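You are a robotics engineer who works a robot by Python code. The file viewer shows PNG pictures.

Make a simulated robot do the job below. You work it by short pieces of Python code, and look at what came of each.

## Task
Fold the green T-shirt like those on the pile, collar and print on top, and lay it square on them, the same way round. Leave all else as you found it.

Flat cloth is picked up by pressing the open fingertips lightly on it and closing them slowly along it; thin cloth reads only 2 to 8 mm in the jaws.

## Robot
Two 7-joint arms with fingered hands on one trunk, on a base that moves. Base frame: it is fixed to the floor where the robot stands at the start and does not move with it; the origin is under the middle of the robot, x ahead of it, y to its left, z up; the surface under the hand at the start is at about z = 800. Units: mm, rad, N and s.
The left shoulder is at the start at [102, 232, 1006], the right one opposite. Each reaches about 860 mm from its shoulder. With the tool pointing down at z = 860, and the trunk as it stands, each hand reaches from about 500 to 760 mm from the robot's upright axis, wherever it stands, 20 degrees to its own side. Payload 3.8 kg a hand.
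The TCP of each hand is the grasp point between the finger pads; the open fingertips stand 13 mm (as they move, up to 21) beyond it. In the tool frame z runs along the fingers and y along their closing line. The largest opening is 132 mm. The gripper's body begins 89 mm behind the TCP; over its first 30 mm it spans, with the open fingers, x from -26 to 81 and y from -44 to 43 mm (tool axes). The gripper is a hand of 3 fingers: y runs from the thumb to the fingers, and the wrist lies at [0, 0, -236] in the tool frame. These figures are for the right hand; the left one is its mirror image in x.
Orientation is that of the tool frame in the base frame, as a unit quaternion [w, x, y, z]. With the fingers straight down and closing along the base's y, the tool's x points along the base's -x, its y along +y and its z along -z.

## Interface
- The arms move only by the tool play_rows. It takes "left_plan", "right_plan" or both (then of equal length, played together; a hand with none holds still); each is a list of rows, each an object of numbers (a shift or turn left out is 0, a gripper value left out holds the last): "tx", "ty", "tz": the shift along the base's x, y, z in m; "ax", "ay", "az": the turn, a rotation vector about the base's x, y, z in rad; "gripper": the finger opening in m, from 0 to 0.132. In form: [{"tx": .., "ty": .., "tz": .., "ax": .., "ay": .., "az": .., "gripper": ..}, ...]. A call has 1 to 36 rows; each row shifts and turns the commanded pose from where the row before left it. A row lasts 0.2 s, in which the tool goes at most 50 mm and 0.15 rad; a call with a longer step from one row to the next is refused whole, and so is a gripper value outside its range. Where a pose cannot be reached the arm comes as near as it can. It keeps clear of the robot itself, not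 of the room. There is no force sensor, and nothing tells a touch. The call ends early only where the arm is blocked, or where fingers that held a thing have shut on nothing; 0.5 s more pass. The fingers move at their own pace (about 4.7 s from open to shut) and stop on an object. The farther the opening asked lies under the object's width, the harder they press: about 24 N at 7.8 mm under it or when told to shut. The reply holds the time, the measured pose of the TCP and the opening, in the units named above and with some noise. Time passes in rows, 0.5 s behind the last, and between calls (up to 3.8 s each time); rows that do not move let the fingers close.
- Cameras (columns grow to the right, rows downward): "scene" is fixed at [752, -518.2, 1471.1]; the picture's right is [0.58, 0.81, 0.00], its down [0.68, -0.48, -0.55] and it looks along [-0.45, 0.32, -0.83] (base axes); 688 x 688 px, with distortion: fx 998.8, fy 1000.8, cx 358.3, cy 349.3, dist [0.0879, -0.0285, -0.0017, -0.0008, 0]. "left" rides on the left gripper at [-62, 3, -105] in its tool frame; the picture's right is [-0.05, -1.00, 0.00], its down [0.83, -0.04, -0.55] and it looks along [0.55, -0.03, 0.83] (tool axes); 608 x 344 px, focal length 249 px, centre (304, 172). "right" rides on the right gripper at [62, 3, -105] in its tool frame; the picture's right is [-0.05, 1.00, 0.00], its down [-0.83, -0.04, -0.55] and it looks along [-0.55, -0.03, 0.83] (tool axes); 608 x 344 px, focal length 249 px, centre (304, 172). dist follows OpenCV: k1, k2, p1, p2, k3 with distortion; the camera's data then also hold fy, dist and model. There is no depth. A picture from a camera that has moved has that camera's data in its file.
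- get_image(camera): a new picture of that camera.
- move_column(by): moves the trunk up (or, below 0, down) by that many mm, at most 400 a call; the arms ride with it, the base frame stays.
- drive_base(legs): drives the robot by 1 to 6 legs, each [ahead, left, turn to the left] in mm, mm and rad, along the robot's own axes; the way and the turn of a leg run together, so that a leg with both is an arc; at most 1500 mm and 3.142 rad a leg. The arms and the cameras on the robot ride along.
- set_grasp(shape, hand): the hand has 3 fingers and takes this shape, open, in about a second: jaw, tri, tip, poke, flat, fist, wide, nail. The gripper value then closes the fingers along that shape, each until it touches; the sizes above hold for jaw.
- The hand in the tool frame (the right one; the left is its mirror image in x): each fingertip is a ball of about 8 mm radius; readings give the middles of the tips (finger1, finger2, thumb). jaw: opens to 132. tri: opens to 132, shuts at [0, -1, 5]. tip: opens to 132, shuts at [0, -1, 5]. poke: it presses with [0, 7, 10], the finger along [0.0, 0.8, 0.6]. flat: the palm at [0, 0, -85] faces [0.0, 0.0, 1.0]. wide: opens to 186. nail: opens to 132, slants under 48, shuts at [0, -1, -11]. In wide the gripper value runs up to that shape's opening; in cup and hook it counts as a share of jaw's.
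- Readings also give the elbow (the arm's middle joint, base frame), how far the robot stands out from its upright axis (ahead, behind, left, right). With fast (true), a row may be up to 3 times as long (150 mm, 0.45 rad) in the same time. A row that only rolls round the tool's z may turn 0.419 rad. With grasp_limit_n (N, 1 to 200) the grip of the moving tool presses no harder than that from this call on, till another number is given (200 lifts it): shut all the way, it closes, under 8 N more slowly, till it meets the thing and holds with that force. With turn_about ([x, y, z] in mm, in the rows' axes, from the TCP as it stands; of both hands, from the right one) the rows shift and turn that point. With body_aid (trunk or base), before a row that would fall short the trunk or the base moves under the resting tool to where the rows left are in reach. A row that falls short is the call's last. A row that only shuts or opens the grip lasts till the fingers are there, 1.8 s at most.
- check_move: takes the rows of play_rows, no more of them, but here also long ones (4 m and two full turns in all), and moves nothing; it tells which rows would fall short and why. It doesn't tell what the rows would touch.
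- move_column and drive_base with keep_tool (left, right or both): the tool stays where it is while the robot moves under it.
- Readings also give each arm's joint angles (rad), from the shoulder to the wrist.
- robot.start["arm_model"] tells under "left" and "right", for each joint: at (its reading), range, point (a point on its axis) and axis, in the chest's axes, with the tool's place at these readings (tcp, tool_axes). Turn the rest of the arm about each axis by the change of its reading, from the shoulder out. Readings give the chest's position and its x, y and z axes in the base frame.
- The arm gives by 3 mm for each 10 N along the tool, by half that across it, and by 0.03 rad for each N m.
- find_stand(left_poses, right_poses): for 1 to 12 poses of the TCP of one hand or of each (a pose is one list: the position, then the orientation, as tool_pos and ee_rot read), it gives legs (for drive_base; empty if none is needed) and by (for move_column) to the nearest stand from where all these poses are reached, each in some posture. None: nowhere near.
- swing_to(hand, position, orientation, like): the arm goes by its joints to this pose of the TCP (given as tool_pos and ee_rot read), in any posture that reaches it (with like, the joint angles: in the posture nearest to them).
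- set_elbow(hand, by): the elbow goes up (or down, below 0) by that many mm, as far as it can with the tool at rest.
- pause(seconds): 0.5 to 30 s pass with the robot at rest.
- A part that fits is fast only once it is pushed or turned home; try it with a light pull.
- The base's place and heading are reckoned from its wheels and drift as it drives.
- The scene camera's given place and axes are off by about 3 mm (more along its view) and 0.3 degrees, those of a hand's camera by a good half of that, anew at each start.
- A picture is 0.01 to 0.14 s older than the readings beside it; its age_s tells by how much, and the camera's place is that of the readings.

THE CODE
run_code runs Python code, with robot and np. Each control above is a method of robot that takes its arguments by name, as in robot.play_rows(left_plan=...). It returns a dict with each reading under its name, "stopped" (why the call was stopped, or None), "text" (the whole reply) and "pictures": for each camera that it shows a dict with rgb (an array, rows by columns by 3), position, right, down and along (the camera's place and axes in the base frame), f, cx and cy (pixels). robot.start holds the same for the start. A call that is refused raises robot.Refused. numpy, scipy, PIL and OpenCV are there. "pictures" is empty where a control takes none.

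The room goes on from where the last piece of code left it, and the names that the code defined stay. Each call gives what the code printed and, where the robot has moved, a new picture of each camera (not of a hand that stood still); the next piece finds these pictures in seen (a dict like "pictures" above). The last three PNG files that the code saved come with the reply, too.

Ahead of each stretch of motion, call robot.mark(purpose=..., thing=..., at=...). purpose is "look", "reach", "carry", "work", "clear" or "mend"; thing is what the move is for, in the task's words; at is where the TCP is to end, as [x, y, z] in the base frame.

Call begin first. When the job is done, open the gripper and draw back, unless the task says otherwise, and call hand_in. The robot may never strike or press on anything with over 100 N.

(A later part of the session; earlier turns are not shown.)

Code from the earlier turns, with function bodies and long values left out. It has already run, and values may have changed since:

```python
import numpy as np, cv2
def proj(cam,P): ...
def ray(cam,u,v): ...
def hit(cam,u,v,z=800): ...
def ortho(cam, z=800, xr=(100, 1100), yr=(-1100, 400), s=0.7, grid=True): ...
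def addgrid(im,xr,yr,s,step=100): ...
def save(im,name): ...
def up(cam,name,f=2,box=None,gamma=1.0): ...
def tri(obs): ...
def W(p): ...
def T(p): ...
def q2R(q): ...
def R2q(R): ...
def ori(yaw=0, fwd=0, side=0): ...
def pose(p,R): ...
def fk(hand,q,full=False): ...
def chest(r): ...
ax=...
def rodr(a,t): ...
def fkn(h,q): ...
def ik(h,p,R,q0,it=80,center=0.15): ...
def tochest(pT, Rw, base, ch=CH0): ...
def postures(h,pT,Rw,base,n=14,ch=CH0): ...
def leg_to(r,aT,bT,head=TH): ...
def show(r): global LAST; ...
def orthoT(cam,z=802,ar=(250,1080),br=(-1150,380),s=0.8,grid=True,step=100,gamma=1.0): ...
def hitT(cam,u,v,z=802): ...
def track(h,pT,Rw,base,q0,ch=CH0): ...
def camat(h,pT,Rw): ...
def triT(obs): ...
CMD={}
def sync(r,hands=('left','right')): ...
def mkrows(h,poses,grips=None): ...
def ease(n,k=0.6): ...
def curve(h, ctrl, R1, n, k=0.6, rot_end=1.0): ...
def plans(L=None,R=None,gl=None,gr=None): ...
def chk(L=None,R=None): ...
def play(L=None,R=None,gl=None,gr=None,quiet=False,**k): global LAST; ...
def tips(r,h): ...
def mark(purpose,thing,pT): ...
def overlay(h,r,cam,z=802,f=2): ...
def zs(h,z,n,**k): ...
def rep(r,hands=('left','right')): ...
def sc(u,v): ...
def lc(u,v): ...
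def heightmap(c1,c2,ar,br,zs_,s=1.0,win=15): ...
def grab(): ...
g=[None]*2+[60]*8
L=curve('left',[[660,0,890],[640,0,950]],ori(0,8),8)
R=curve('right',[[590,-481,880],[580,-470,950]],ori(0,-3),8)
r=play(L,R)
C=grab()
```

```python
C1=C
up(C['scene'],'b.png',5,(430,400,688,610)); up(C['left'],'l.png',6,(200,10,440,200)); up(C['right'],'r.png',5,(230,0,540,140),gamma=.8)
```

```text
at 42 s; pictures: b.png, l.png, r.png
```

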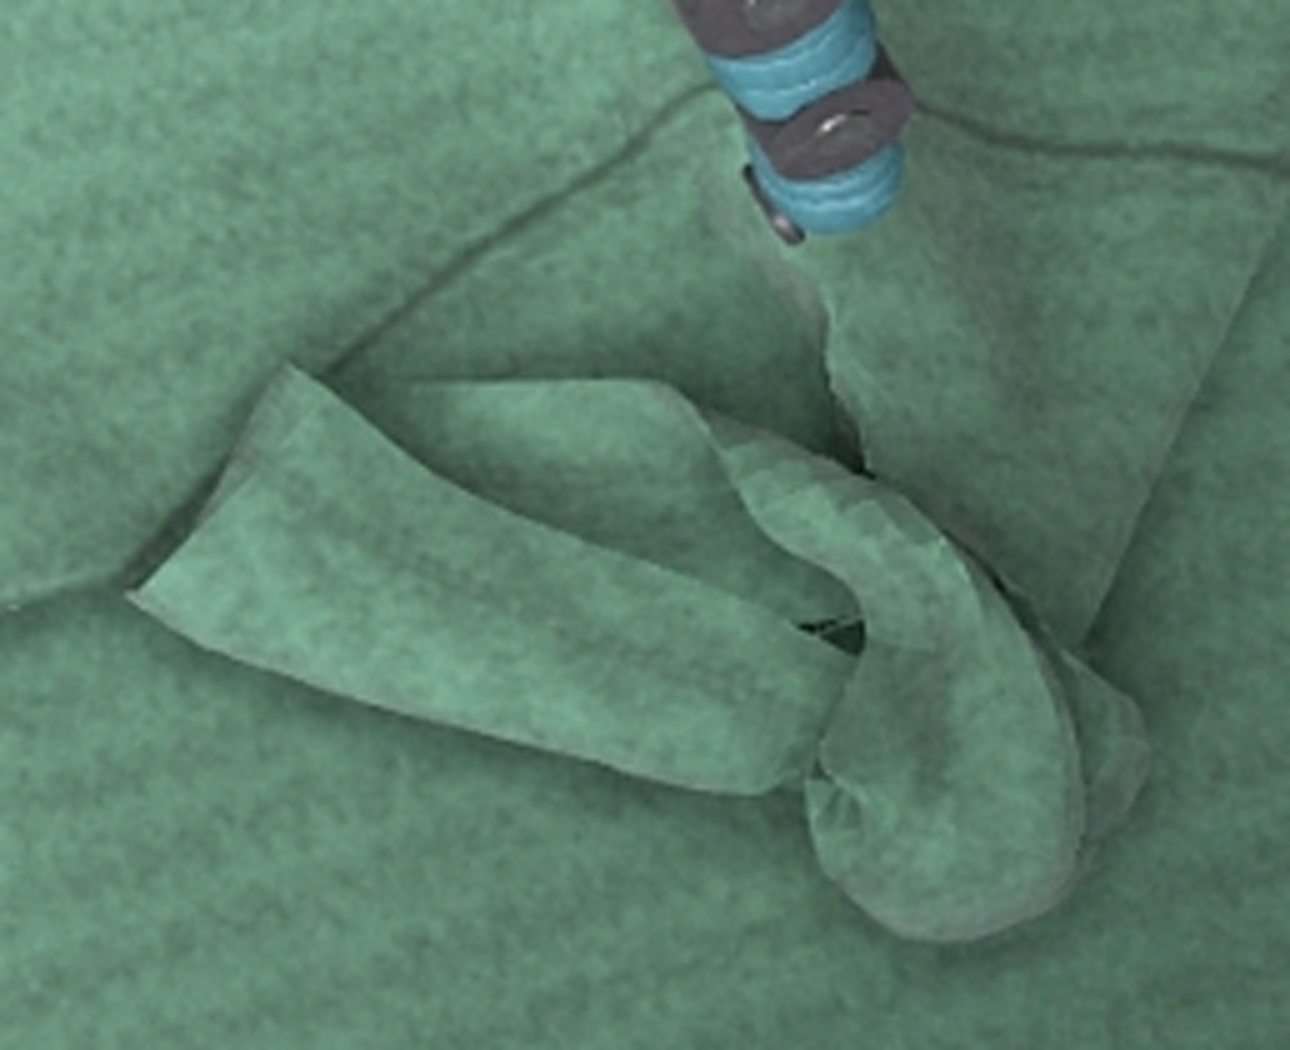

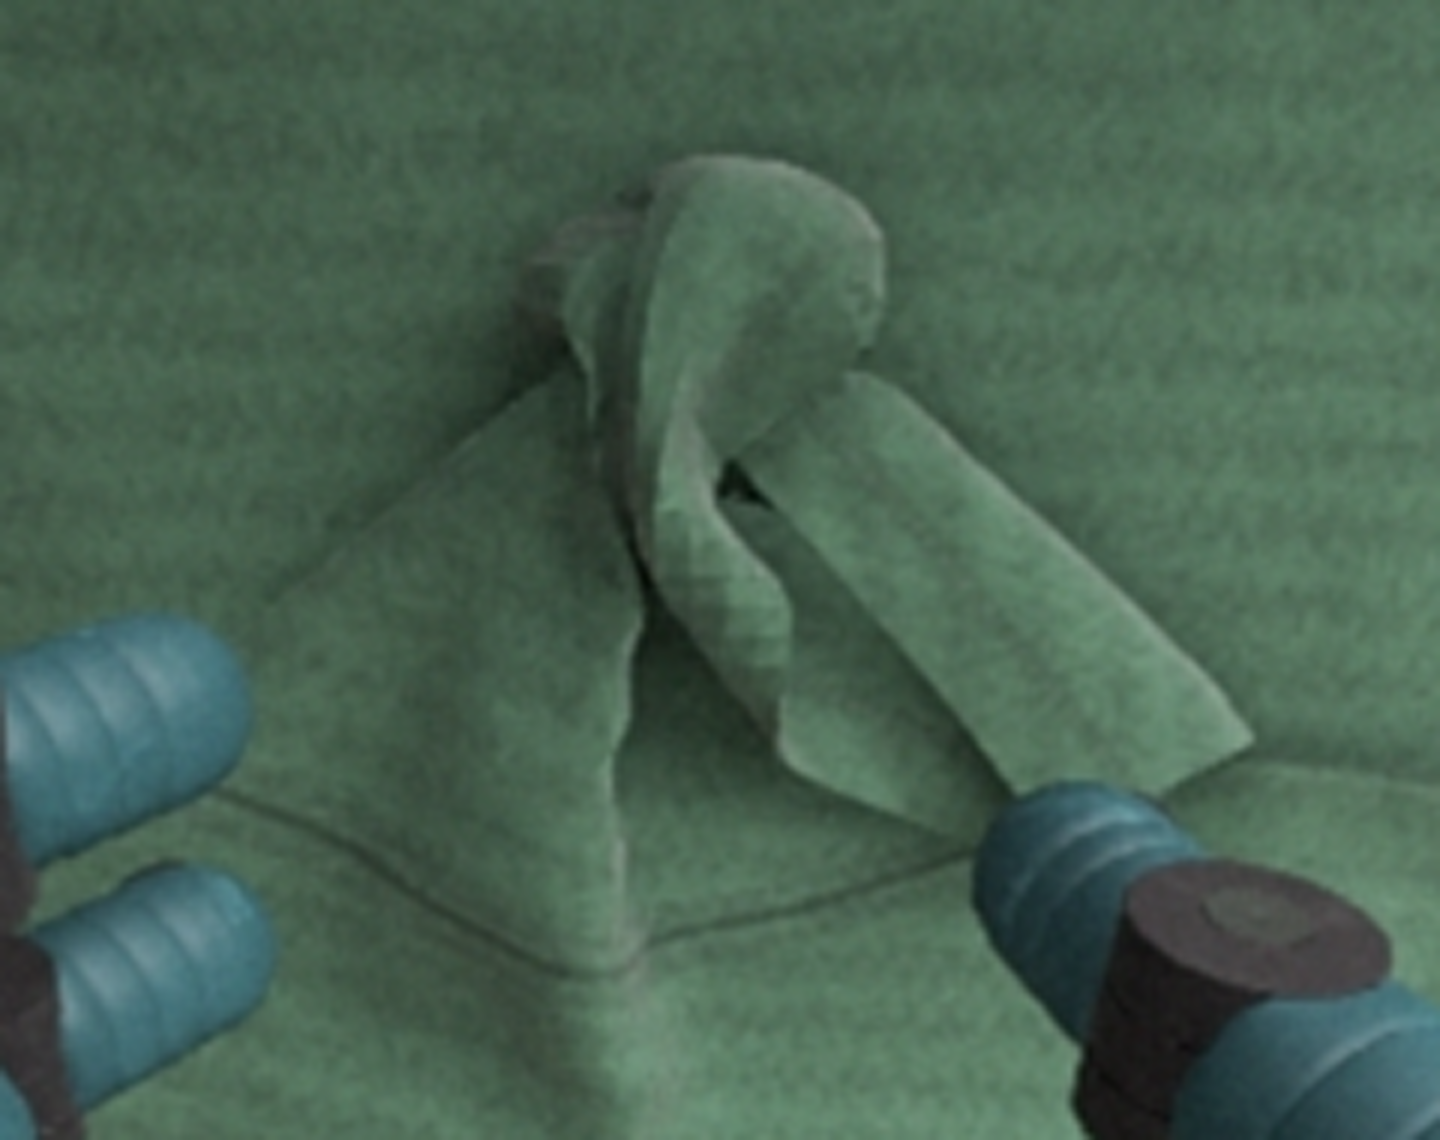

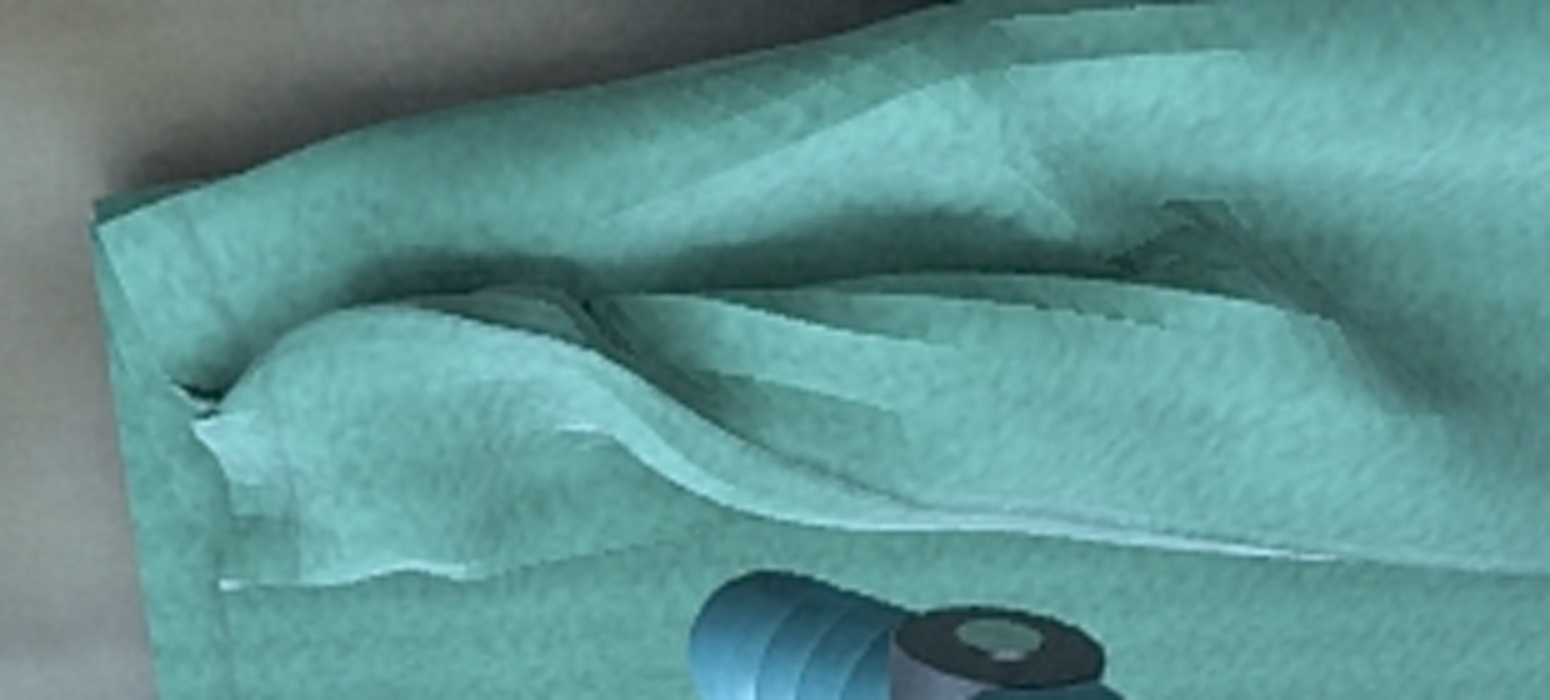

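```python
def sc(u,v): return (C1['scene'],430+u/5,400+v/5)
def lc(u,v): return (C1['left'],200+u/6,10+v/6)
for n,o in dict(pleat=[sc(660,385),lc(790,770)],tip=[sc(708,425),lc(778,700)],band=[sc(770,540),lc(790,600)],hole=[sc(830,630),lc(738,485)],knot=[sc(850,800),lc(862,295)],pit=[sc(130,597),lc(1252,740)],e=[sc(770,792),lc(862,375)],side=[sc(1148,750),lc(530,260)],seamv=[sc(1285,160),lc(215,795)],ridge=[sc(828,330),lc(615,760)]).items(): print(n,triT(o))
import matplotlib; matplotlib.use('Agg'); import matplotlib.pyplot as plt
H,S=heightmap(C1['scene'],C1['left'],(560,730),(-140,70),np.arange(790,860,2.),s=3,win=30)
fig,ax=plt.subplots(1,2,figsize=(15,7)); ex=(70,-140,560,730)
ax[0].imshow(orthoT(C1['left'],822,(560,730),(-140,70),3,grid=False),extent=ex); m=ax[1].imshow(np.where(S>.55,H,np.nan),extent=ex,cmap='turbo'); plt.colorbar(m); plt.savefig('a.png',dpi=90); plt.close()
```

```text
pleat (array([608.1, -31.7, 814.8]), [0.3, 0.3])
tip (array([619. , -28.6, 817.1]), [1.6, 1.6])
band (array([637.2, -28.6, 818.1]), [0.5, 0.5])
hole (array([650.5, -20.7, 805.3]), [3.3, 3.3])
knot (array([680.1, -35.6, 823.6]), [3.9, 3.9])
pit (array([ 613.7, -114.8,  807.1]), [1.6, 1.6])
e (array([668.9, -39.2, 804.5]), [2.8, 2.8])
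side (array([681.8,  13.2, 808.8]), [4.4, 4.4])
seamv (array([605. ,  65.7, 825.7]), [3.0, 3.0])
ridge (array([605.2,  -1.4, 806.8]), [0.3, 0.3])
Traceback (most recent call last):
  File "code29", line 5, in <module>
    import matplotlib; matplotlib.use('Agg'); import matplotlib.pyplot as plt
    ^^^^^^^^^^^^^^^^^
ModuleNotFoundError: No module named 'matplotlib'
at 42 s; pictures: none, as the robot has not moved
```

```python
mark('mend','green T-shirt, bunched sleeve tip and hem corner',[612,-27,865])
L=curve('left',[[610,-20,900],[608,-27,868]],ori(0,18),8); R=curve('right',[[560,-485,910],[556,-492,872]],ori(0,12),8)
r=play(L,R,34,34)
C2=grab()
up(C2['left'],'l.png',5,(170,20,450,220)); up(C2['right'],'r.png',5,(170,20,480,220),gamma=.8)
```

```text
t 44.5 stopped None
left [608.3 -27.4 868.3] z [ 0.31  0.   -0.95] y [-0.  1.  0.] w 33.9 q [ 2.27  1.2  -1.45  1.74 -1.58  1.41 -0.5 ]
right [ 555.7 -492.   872.8] z [ 0.2   0.   -0.98] y [0. 1. 0.] w 33.1 q [ 2.36  1.54 -1.61  1.84 -1.41  1.41  2.37]
base [  -3.59 -200.3 ] -0.1 chest [  55.46 -196.78  994.6 ] [0.8016, -0.2477, -0.5441] [-292.0, 190.0]
at 44 s; pictures: scene, right, left, l.png, r.png
```

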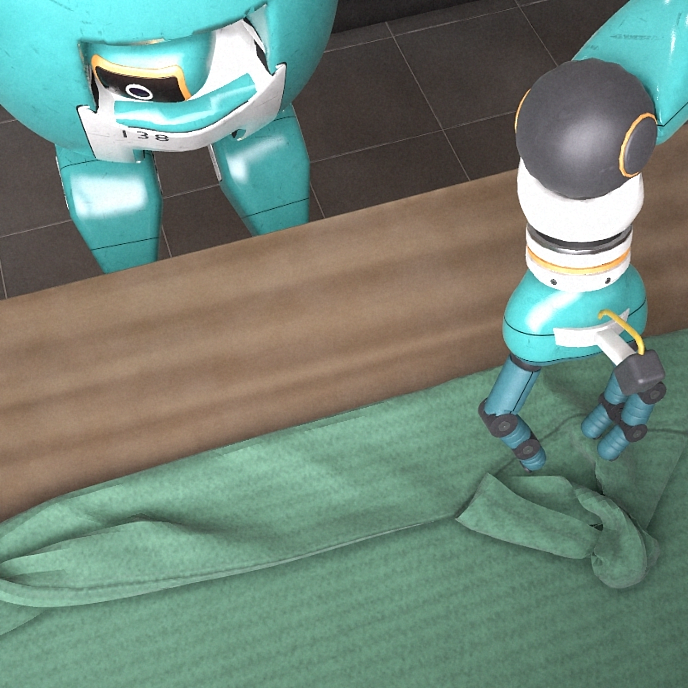

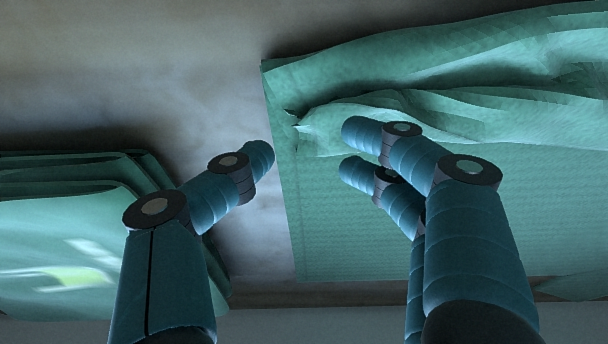

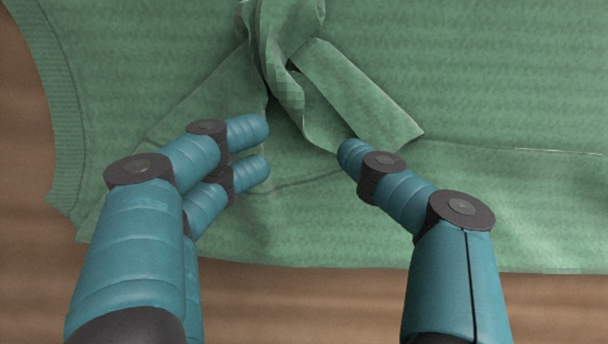

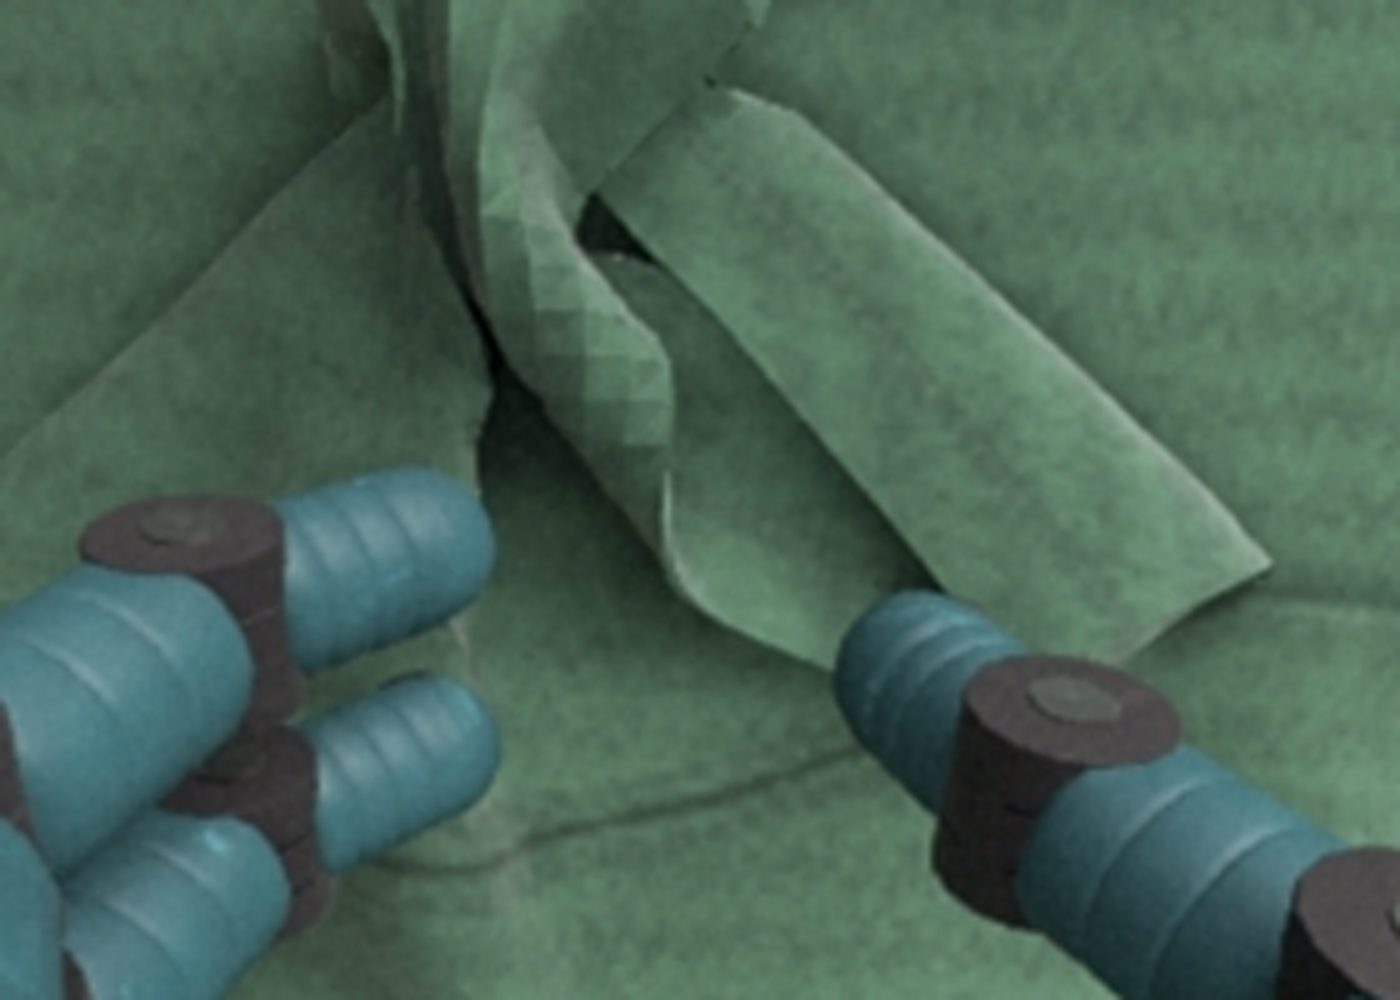

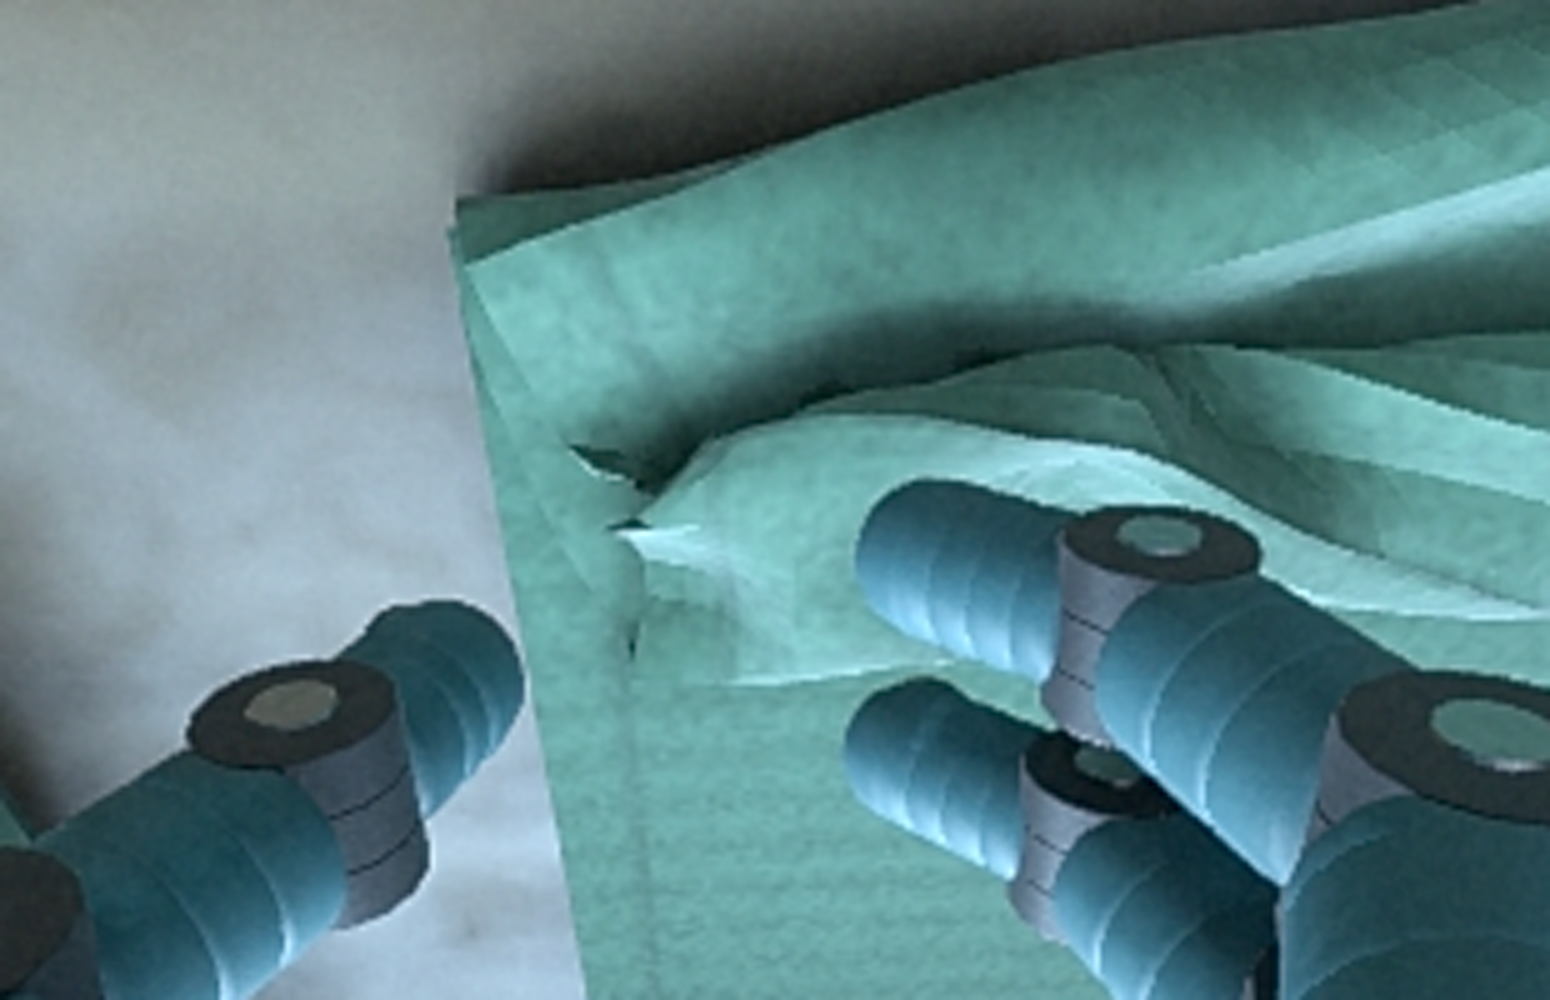

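```python
def avg(k,n=8):
    cs=[robot.get_image(camera=k)['pictures'][k] for i in range(n)]
    c=dict(cs[-1]); c['rgb']=np.mean([x['rgb'].astype(np.float32) for x in cs],0); return c
def enh(c,name,f,box):
    im=c['rgb'][box[1]:box[3],box[0]:box[2]].astype(np.float32)
    im=cv2.resize(im,None,fx=f,fy=f,interpolation=cv2.INTER_LANCZOS4)
    g=im[...,1]; lo,hi=np.percentile(g,[.5,99.7]); im=np.clip((im-lo*.8)/(hi-lo*.8),0,1)*255
    im=im+0.8*(im-cv2.GaussianBlur(im,(0,0),f*2.5))
    save(np.clip(im,0,255).astype(np.uint8),name)
A1={k:avg(k) for k in ('scene','left','right')}
enh(A1['scene'],'b.png',7,(490,450,680,600)); enh(A1['left'],'l.png',7,(215,0,390,165)); enh(A1['right'],'r.png',7,(250,40,460,175))
```

```text
at 44 s; pictures: b.png, l.png, r.png
```

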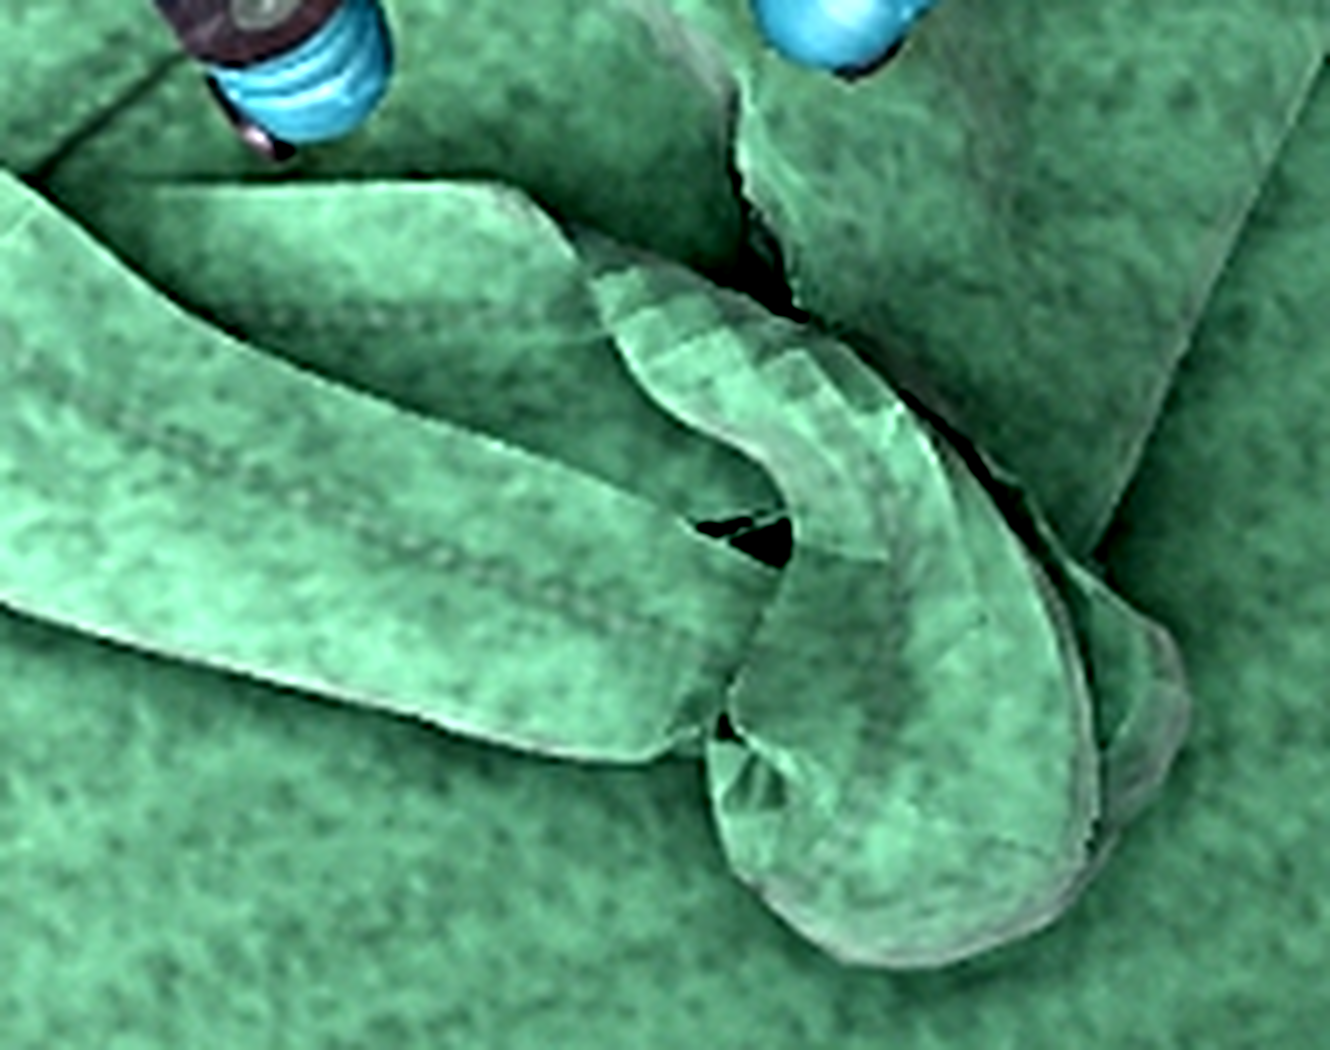

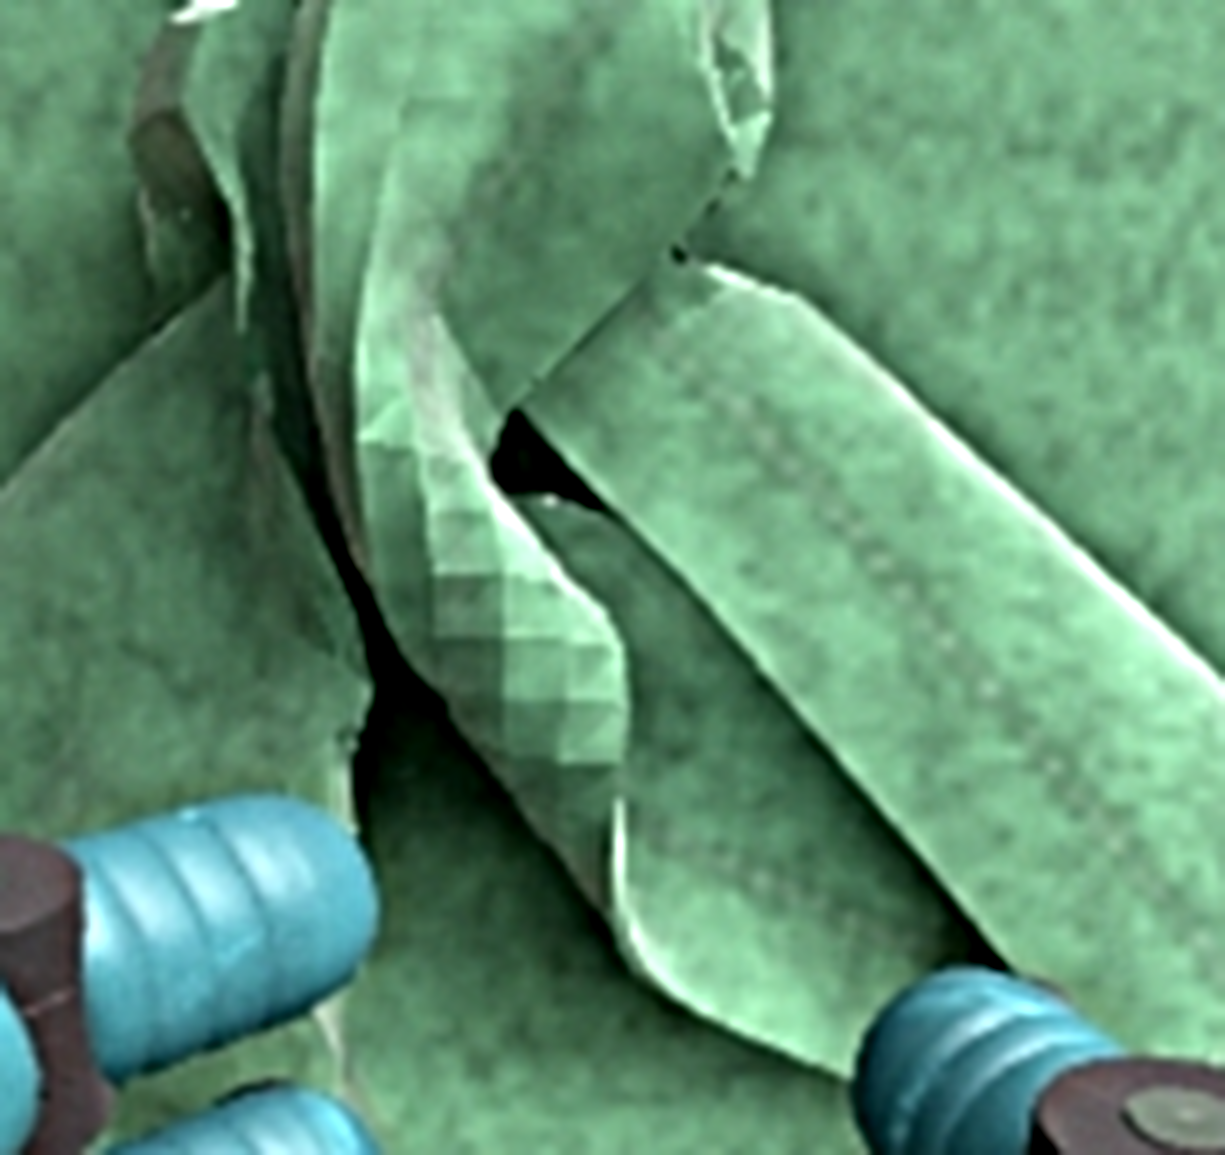

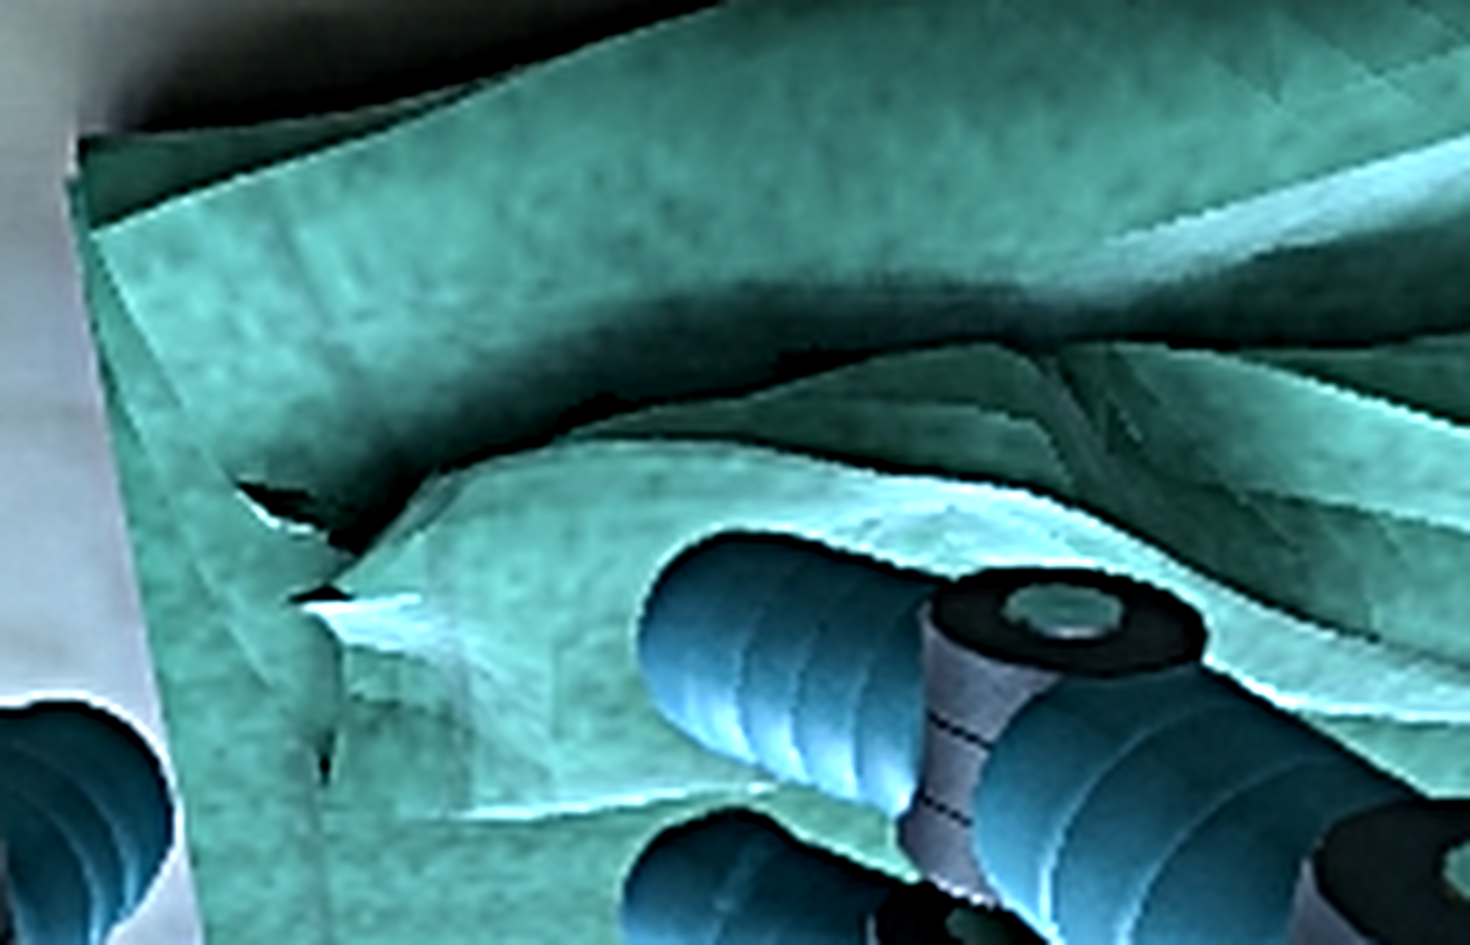

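```python
a=lambda u,v:(C1['right'],230+u/5,v/5); b=lambda u,v:(C2['right'],170+u/5,20+v/5)
for n,o in dict(corner=[a(195,420),b(615,530)],top=[a(380,308),b(860,412)],dark=[a(172,385),b(570,447)],notch=[a(575,293),b(1130,348)],crease=[a(95,200),b(458,200)],far=[a(330,582),b(740,685)],s=[a(565,428),b(1030,480)]).items(): print(n,triT(o))
a=lambda u,v:(C1['left'],200+u/6,10+v/6); b=lambda u,v:(C2['left'],170+u/5,20+v/5)
for n,o in dict(hole=[a(735,460),b(597,193)],band=[a(790,600),b(665,345)],pl=[a(785,765),b(680,585)],knot=[a(870,345),b(755,20)],pit=[a(1252,740),b(1272,565)]).items(): print(n,triT(o))
for z in (815,825): print(hitT(C1['left'],200+862/6,10+295/6,z),hitT(C1['left'],200+740/6,10+158/6,z),hitT(C1['left'],200+885/6,10+240/6,z))
```

```text
corner (array([ 567.7, -499.9,  828.1]), [0.5, 0.5])
top (array([ 551.2, -467.7,  829.3]), [1.0, 1.0])
dark (array([ 564.1, -505.8,  813.2]), [0.3, 0.3])
notch (array([ 552. , -432.4,  815.9]), [0.6, 0.6])
crease (array([ 533.4, -516.6,  805.7]), [0.3, 0.3])
far (array([ 601. , -480.9,  821.7]), [2.3, 2.3])
s (array([ 579.2, -434.6,  802.1]), [3.9, 3.9])
hole (array([659.6, -16.8, 825.8]), [0.1, 0.1])
band (array([642. , -25.6, 840. ]), [0.0, 0.0])
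pl (array([613.8, -28.9, 830.8]), [0.2, 0.2])
knot (array([677.1, -34. , 833.2]), [0.2, 0.2])
pit (array([ 619.6, -107.4,  823. ]), [0.3, 0.3])
[683.3 -35.  815. ] [700.5 -14.8 815. ] [691.  -37.5 815. ]
[683.5 -33.5 825. ] [700.  -14.2 825. ] [690.8 -35.9 825. ]
at 44 s; pictures: none, as the robot has not moved
```

```python
L=curve('left',[[680,-24,890],[688,-24,880],[688,-24,827]],ori(-105,0),16,k=.3,rot_end=.8); R=curve('right',[[559,-485,890],[559,-485,828]],ori(105,0),16,k=.3,rot_end=.8)
chk(L,R)
```

```text
left_plan 16 max step 8.8 0.169
right_plan 16 max step 4.0 0.168
every row is in reach
left fingertips at the last pose, as now bent (base frame): [[666.0, -247.0, 823.0], [678.0, -227.0, 823.0], [629.0, -210.0, 824.0]]
right fingertips at the last pose, as now bent (base frame): [[367.0, -639.0, 823.0], [369.0, -615.0, 823.0], [418.0, -628.0, 824.0]]
at 44 s; pictures: scene
```

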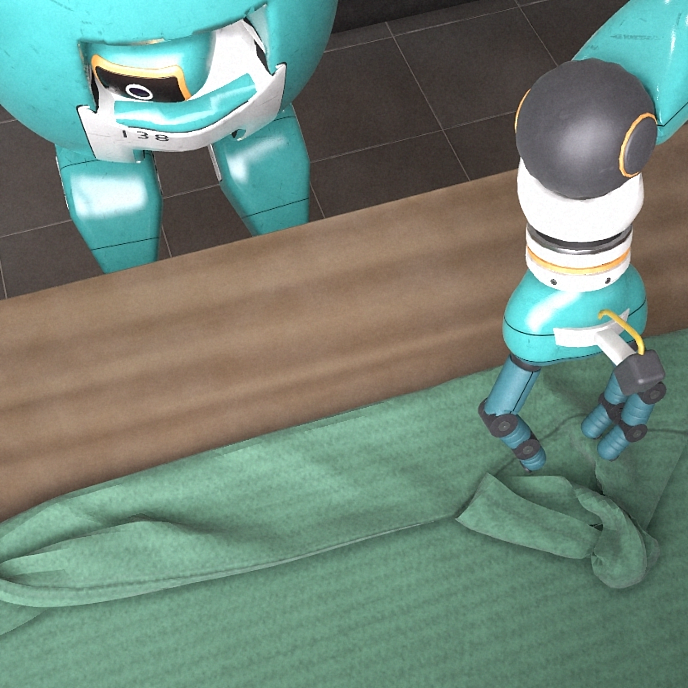

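```python
def chain(h,segs):
    keep=CMD[h]; out=[]
    for ctrl,R1,n,k in segs:
        s=curve(h,ctrl,R1,n,k=k); out+=s; CMD[h]=s[-1]
    CMD[h]=keep; return out
L=chain('left',[([[670,-24,880],[688,-24,862]],ori(-105),15,.2),([[688,-24,827]],ori(-105),4,.4)])
R=chain('right',[([[559,-485,856]],ori(105),15,.2),([[559,-485,828]],ori(105),4,.4)])
r=play(L,R,27,27); rep(r)
```

```text
t 48.6 stopped None
left [688.2 -23.9 827.5] z [ 0. -0. -1.] y [ 0.97 -0.26  0.  ] w 28.5 q [ 2.2   0.79 -1.42  0.84 -1.42  1.62 -2.87]
right [ 559.1 -485.6  828.2] z [-0. -0. -1.] y [-0.97 -0.26  0.  ] w 28.1 q [ 2.22  1.39 -1.56  1.65 -1.33  1.5   0.46]
base [  -3.56 -200.4 ] -0.1 chest [  55.58 -196.85  994.4 ] [0.8014, -0.2476, -0.5444] [-292.0, 190.0]
   left cmd [688. -24. 827.] err [0.2 0.1 0.5] rot [-3. -0.  3.] w 28.5 tips [-12.3  20.8   4.8  11.6  21.    5.1   0.6 -23.    4.2]
   right cmd [ 559. -485.  828.] err [ 0.1 -0.6  0.2] rot [-1.  3.  1.] w 28.1 tips [ 11.9  21.9   5.2 -11.7  21.4   5.6  -0.1 -22.3   4.5]
at 49 s; pictures: scene, right, left
```

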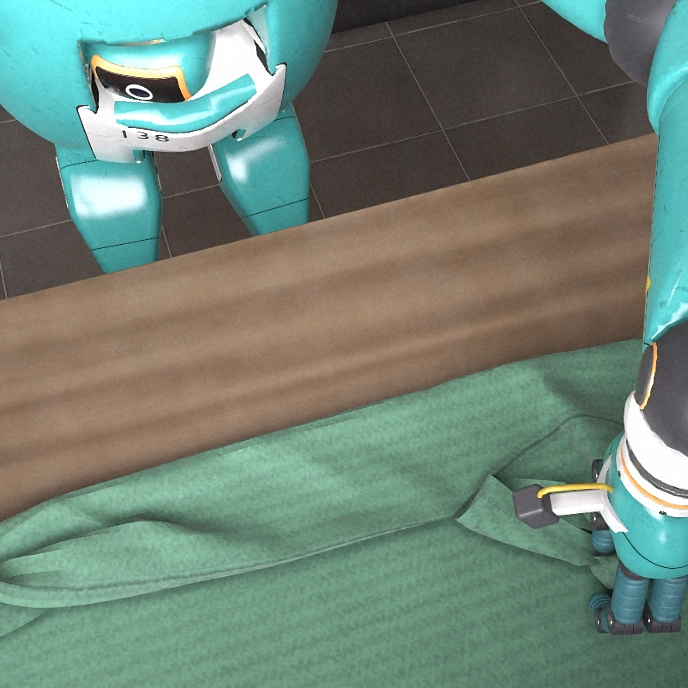

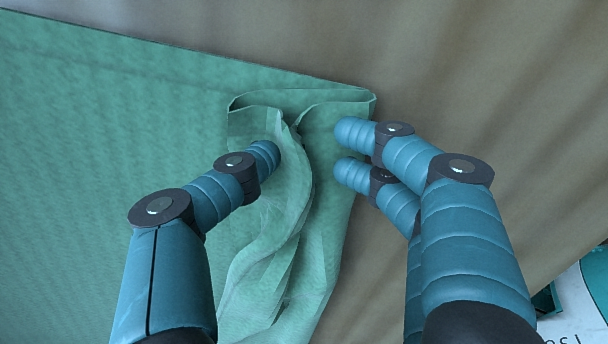

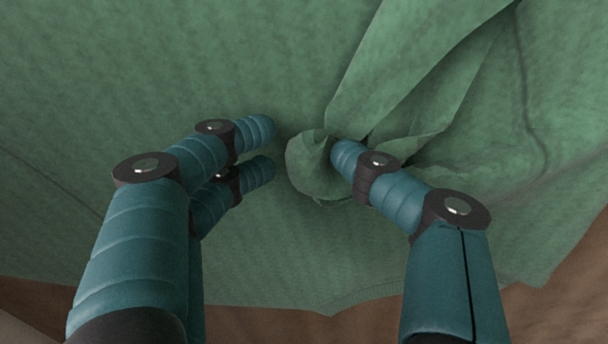

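```python
n=7
g=list(np.linspace(23,0,n))+[0]*4
L=[(np.array([688,-24,827-min(1,(i+1)/3)*3]),CMD['left'][1]) for i in range(n+4)]
R=[(np.array([559+min(1,(i+1)/n)*2,-485,828-min(1,(i+1)/3)*3]),CMD['right'][1]) for i in range(n+4)]
r=play(L,R,g,g,grasp_limit_n=12); rep(r)
```

```text
t 51.5 stopped None
left [687.9 -24.2 824.9] z [ 0. -0. -1.] y [ 0.97 -0.26  0.  ] w 6.2 q [ 2.19  0.79 -1.42  0.84 -1.42  1.61 -2.86]
right [ 561.  -485.3  825.9] z [-0. -0. -1.] y [-0.97 -0.26  0.  ] w 4.3 q [ 2.22  1.39 -1.56  1.64 -1.33  1.5   0.45]
base [  -3.56 -200.4 ] -0.1 chest [  55.49 -196.88  994.4 ] [0.8015, -0.2476, -0.5443] [-292.0, 190.0]
   left cmd [688. -24. 824.] err [-0.1 -0.2  0.9] rot [-4. -1.  3.] w 6.2 tips [-12.1   8.2   4.3  11.5   7.3   4.3   0.1  -8.5   2.3]
   right cmd [ 561. -485.  825.] err [-0.  -0.3  0.9] rot [-1.  3.  1.] w 4.3 tips [ 12.4   6.7   3.7 -12.1   9.1   3.9  -0.1  -6.4   1.8]
at 52 s; pictures: scene, right, left
```

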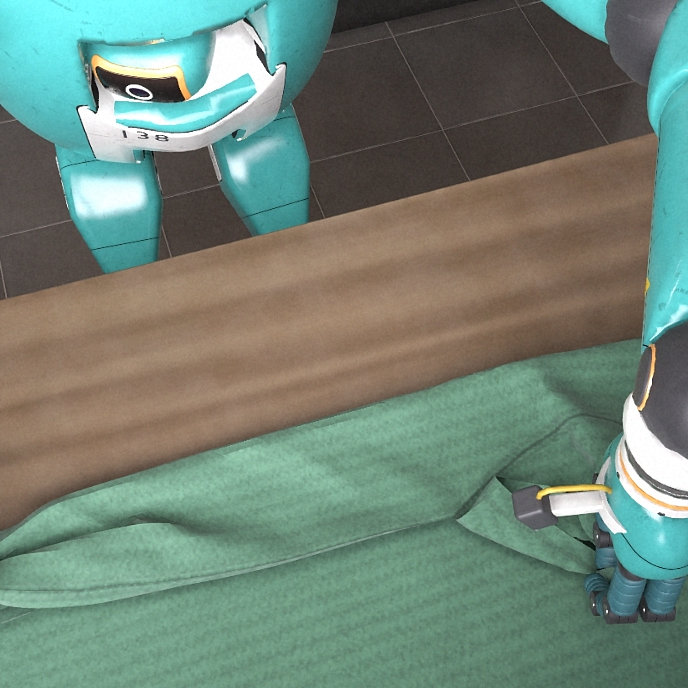

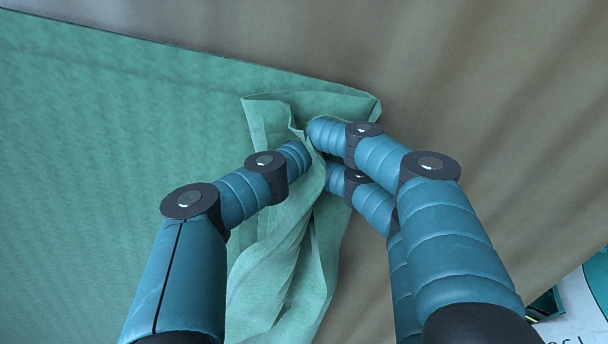

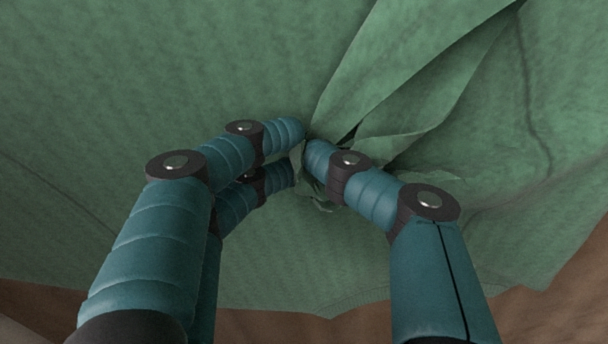

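```python
L=curve('left',[[680,-15,870],[680,10,890]],ori(-50,0),12); R=curve('right',[[550,-484,875],[508,-484,888]],ori(90,0),12)
r=play(L,R); rep(r)
```

```text
t 54.4 stopped None
left [680.4  10.2 890.7] z [-0. -0. -1.] y [ 0.77  0.64 -0.  ] w 5.9 q [ 2.29  0.87 -1.42  0.84 -1.39  1.72 -1.96]
right [ 508.2 -484.2  888.6] z [ 0.  0. -1.] y [-1. -0. -0.] w 4.3 q [ 2.33  1.51 -1.5   1.82 -1.25  1.62  0.81]
base [  -3.56 -200.4 ] -0.1 chest [  55.58 -196.85  994.4 ] [0.8014, -0.2476, -0.5444] [-292.0, 190.0]
   left cmd [680.  10. 890.] err [0.4 0.2 0.7] rot [-2.  1. -3.] w 5.9 tips [-11.8   7.1   3.6  12.6   7.4   3.9   0.1  -8.5   2.3]
   right cmd [ 508. -484.  888.] err [ 0.2 -0.2  0.6] rot [ 2. -1.  0.] w 4.3 tips [ 12.4   6.7   3.7 -11.8   6.8   3.5  -0.1  -6.4   1.8]
at 54 s; pictures: scene, right, left
```

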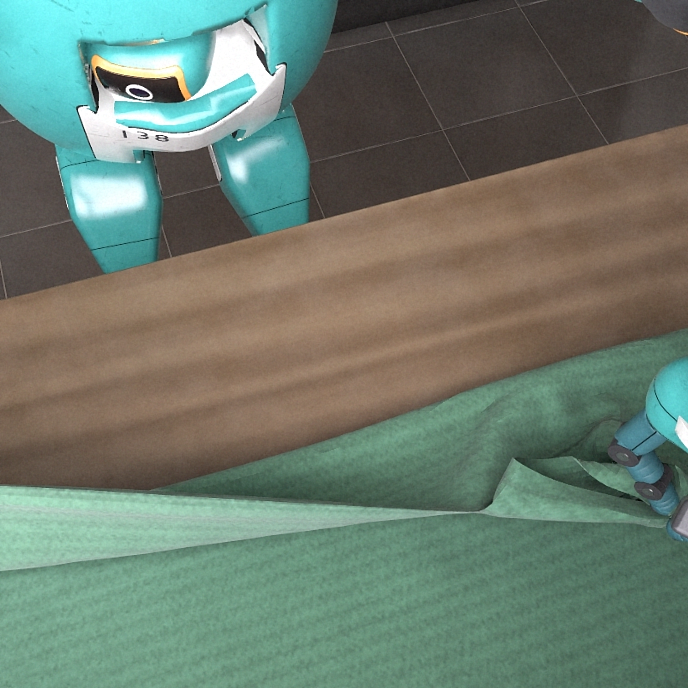

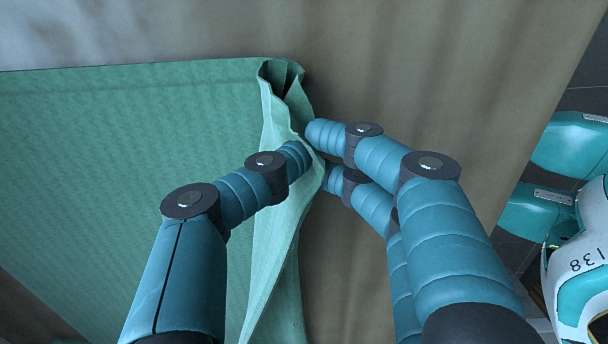

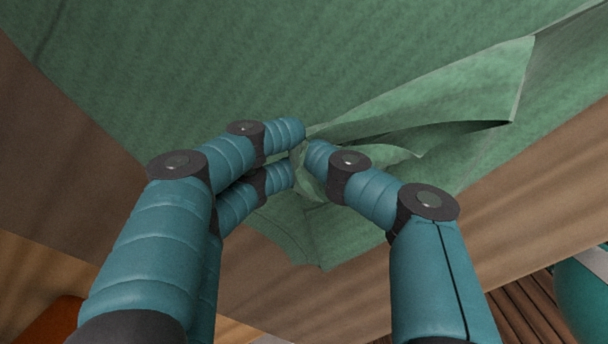

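```python
L=curve('left',[[705,14,870],[714,14,834]],ori(-35,0),12); R=curve('right',[[565,-492,875],[602,-499,828]],ori(88,-22),12)
chk(L,R)
r=play(L,R); rep(r)
C=grab()
save(np.vstack([orthoT(C[k],810,(420,780),(-600,250),1.2,step=50,gamma=.85) for k in C]),'a.png')
```

```text
left_plan 12 max step 7.4 0.029
right_plan 12 max step 12.7 0.043
every row is in reach
left fingertips at the last pose, as now bent (base frame): [[700.0, -201.0, 831.0], [685.0, -182.0, 831.0], [681.0, -200.0, 833.0]]
right fingertips at the last pose, as now bent (base frame): [[418.0, -663.0, 827.0], [426.0, -640.0, 827.0], [434.0, -655.0, 824.0]]
t 59.0 stopped None
left [713.9  13.7 834.6] z [ 0. -0. -1.] y [0.58 0.82 0.  ] w 5.1 q [ 2.22  0.71 -1.45  0.52 -1.42  1.65 -1.88]
right [ 601.5 -500.   827.9] z [-0.37 -0.   -0.93] y [-0.93  0.03  0.37] w 4.3 q [ 2.2   0.98 -1.62  0.81 -1.18  1.9   0.34]
base [  -3.56 -200.4 ] -0.1 chest [  55.68 -196.82  993.7 ] [0.8012, -0.2475, -0.5448] [-292.0, 190.0]
   left cmd [714.  14. 834.] err [-0.1 -0.3  0.6] rot [-0. -2. -4.] w 5.1 tips [-11.8   7.1   3.6  12.6   7.4   3.9   0.1  -6.7   2. ]
   right cmd [ 602. -499.  828.] err [-0.5 -1.  -0.1] rot [-1. -3.  2.] w 4.3 tips [ 12.4   6.7   3.7 -11.8   6.8   3.5  -0.1  -6.4   1.8]
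at 59 s; pictures: scene, right, left, a.png
```

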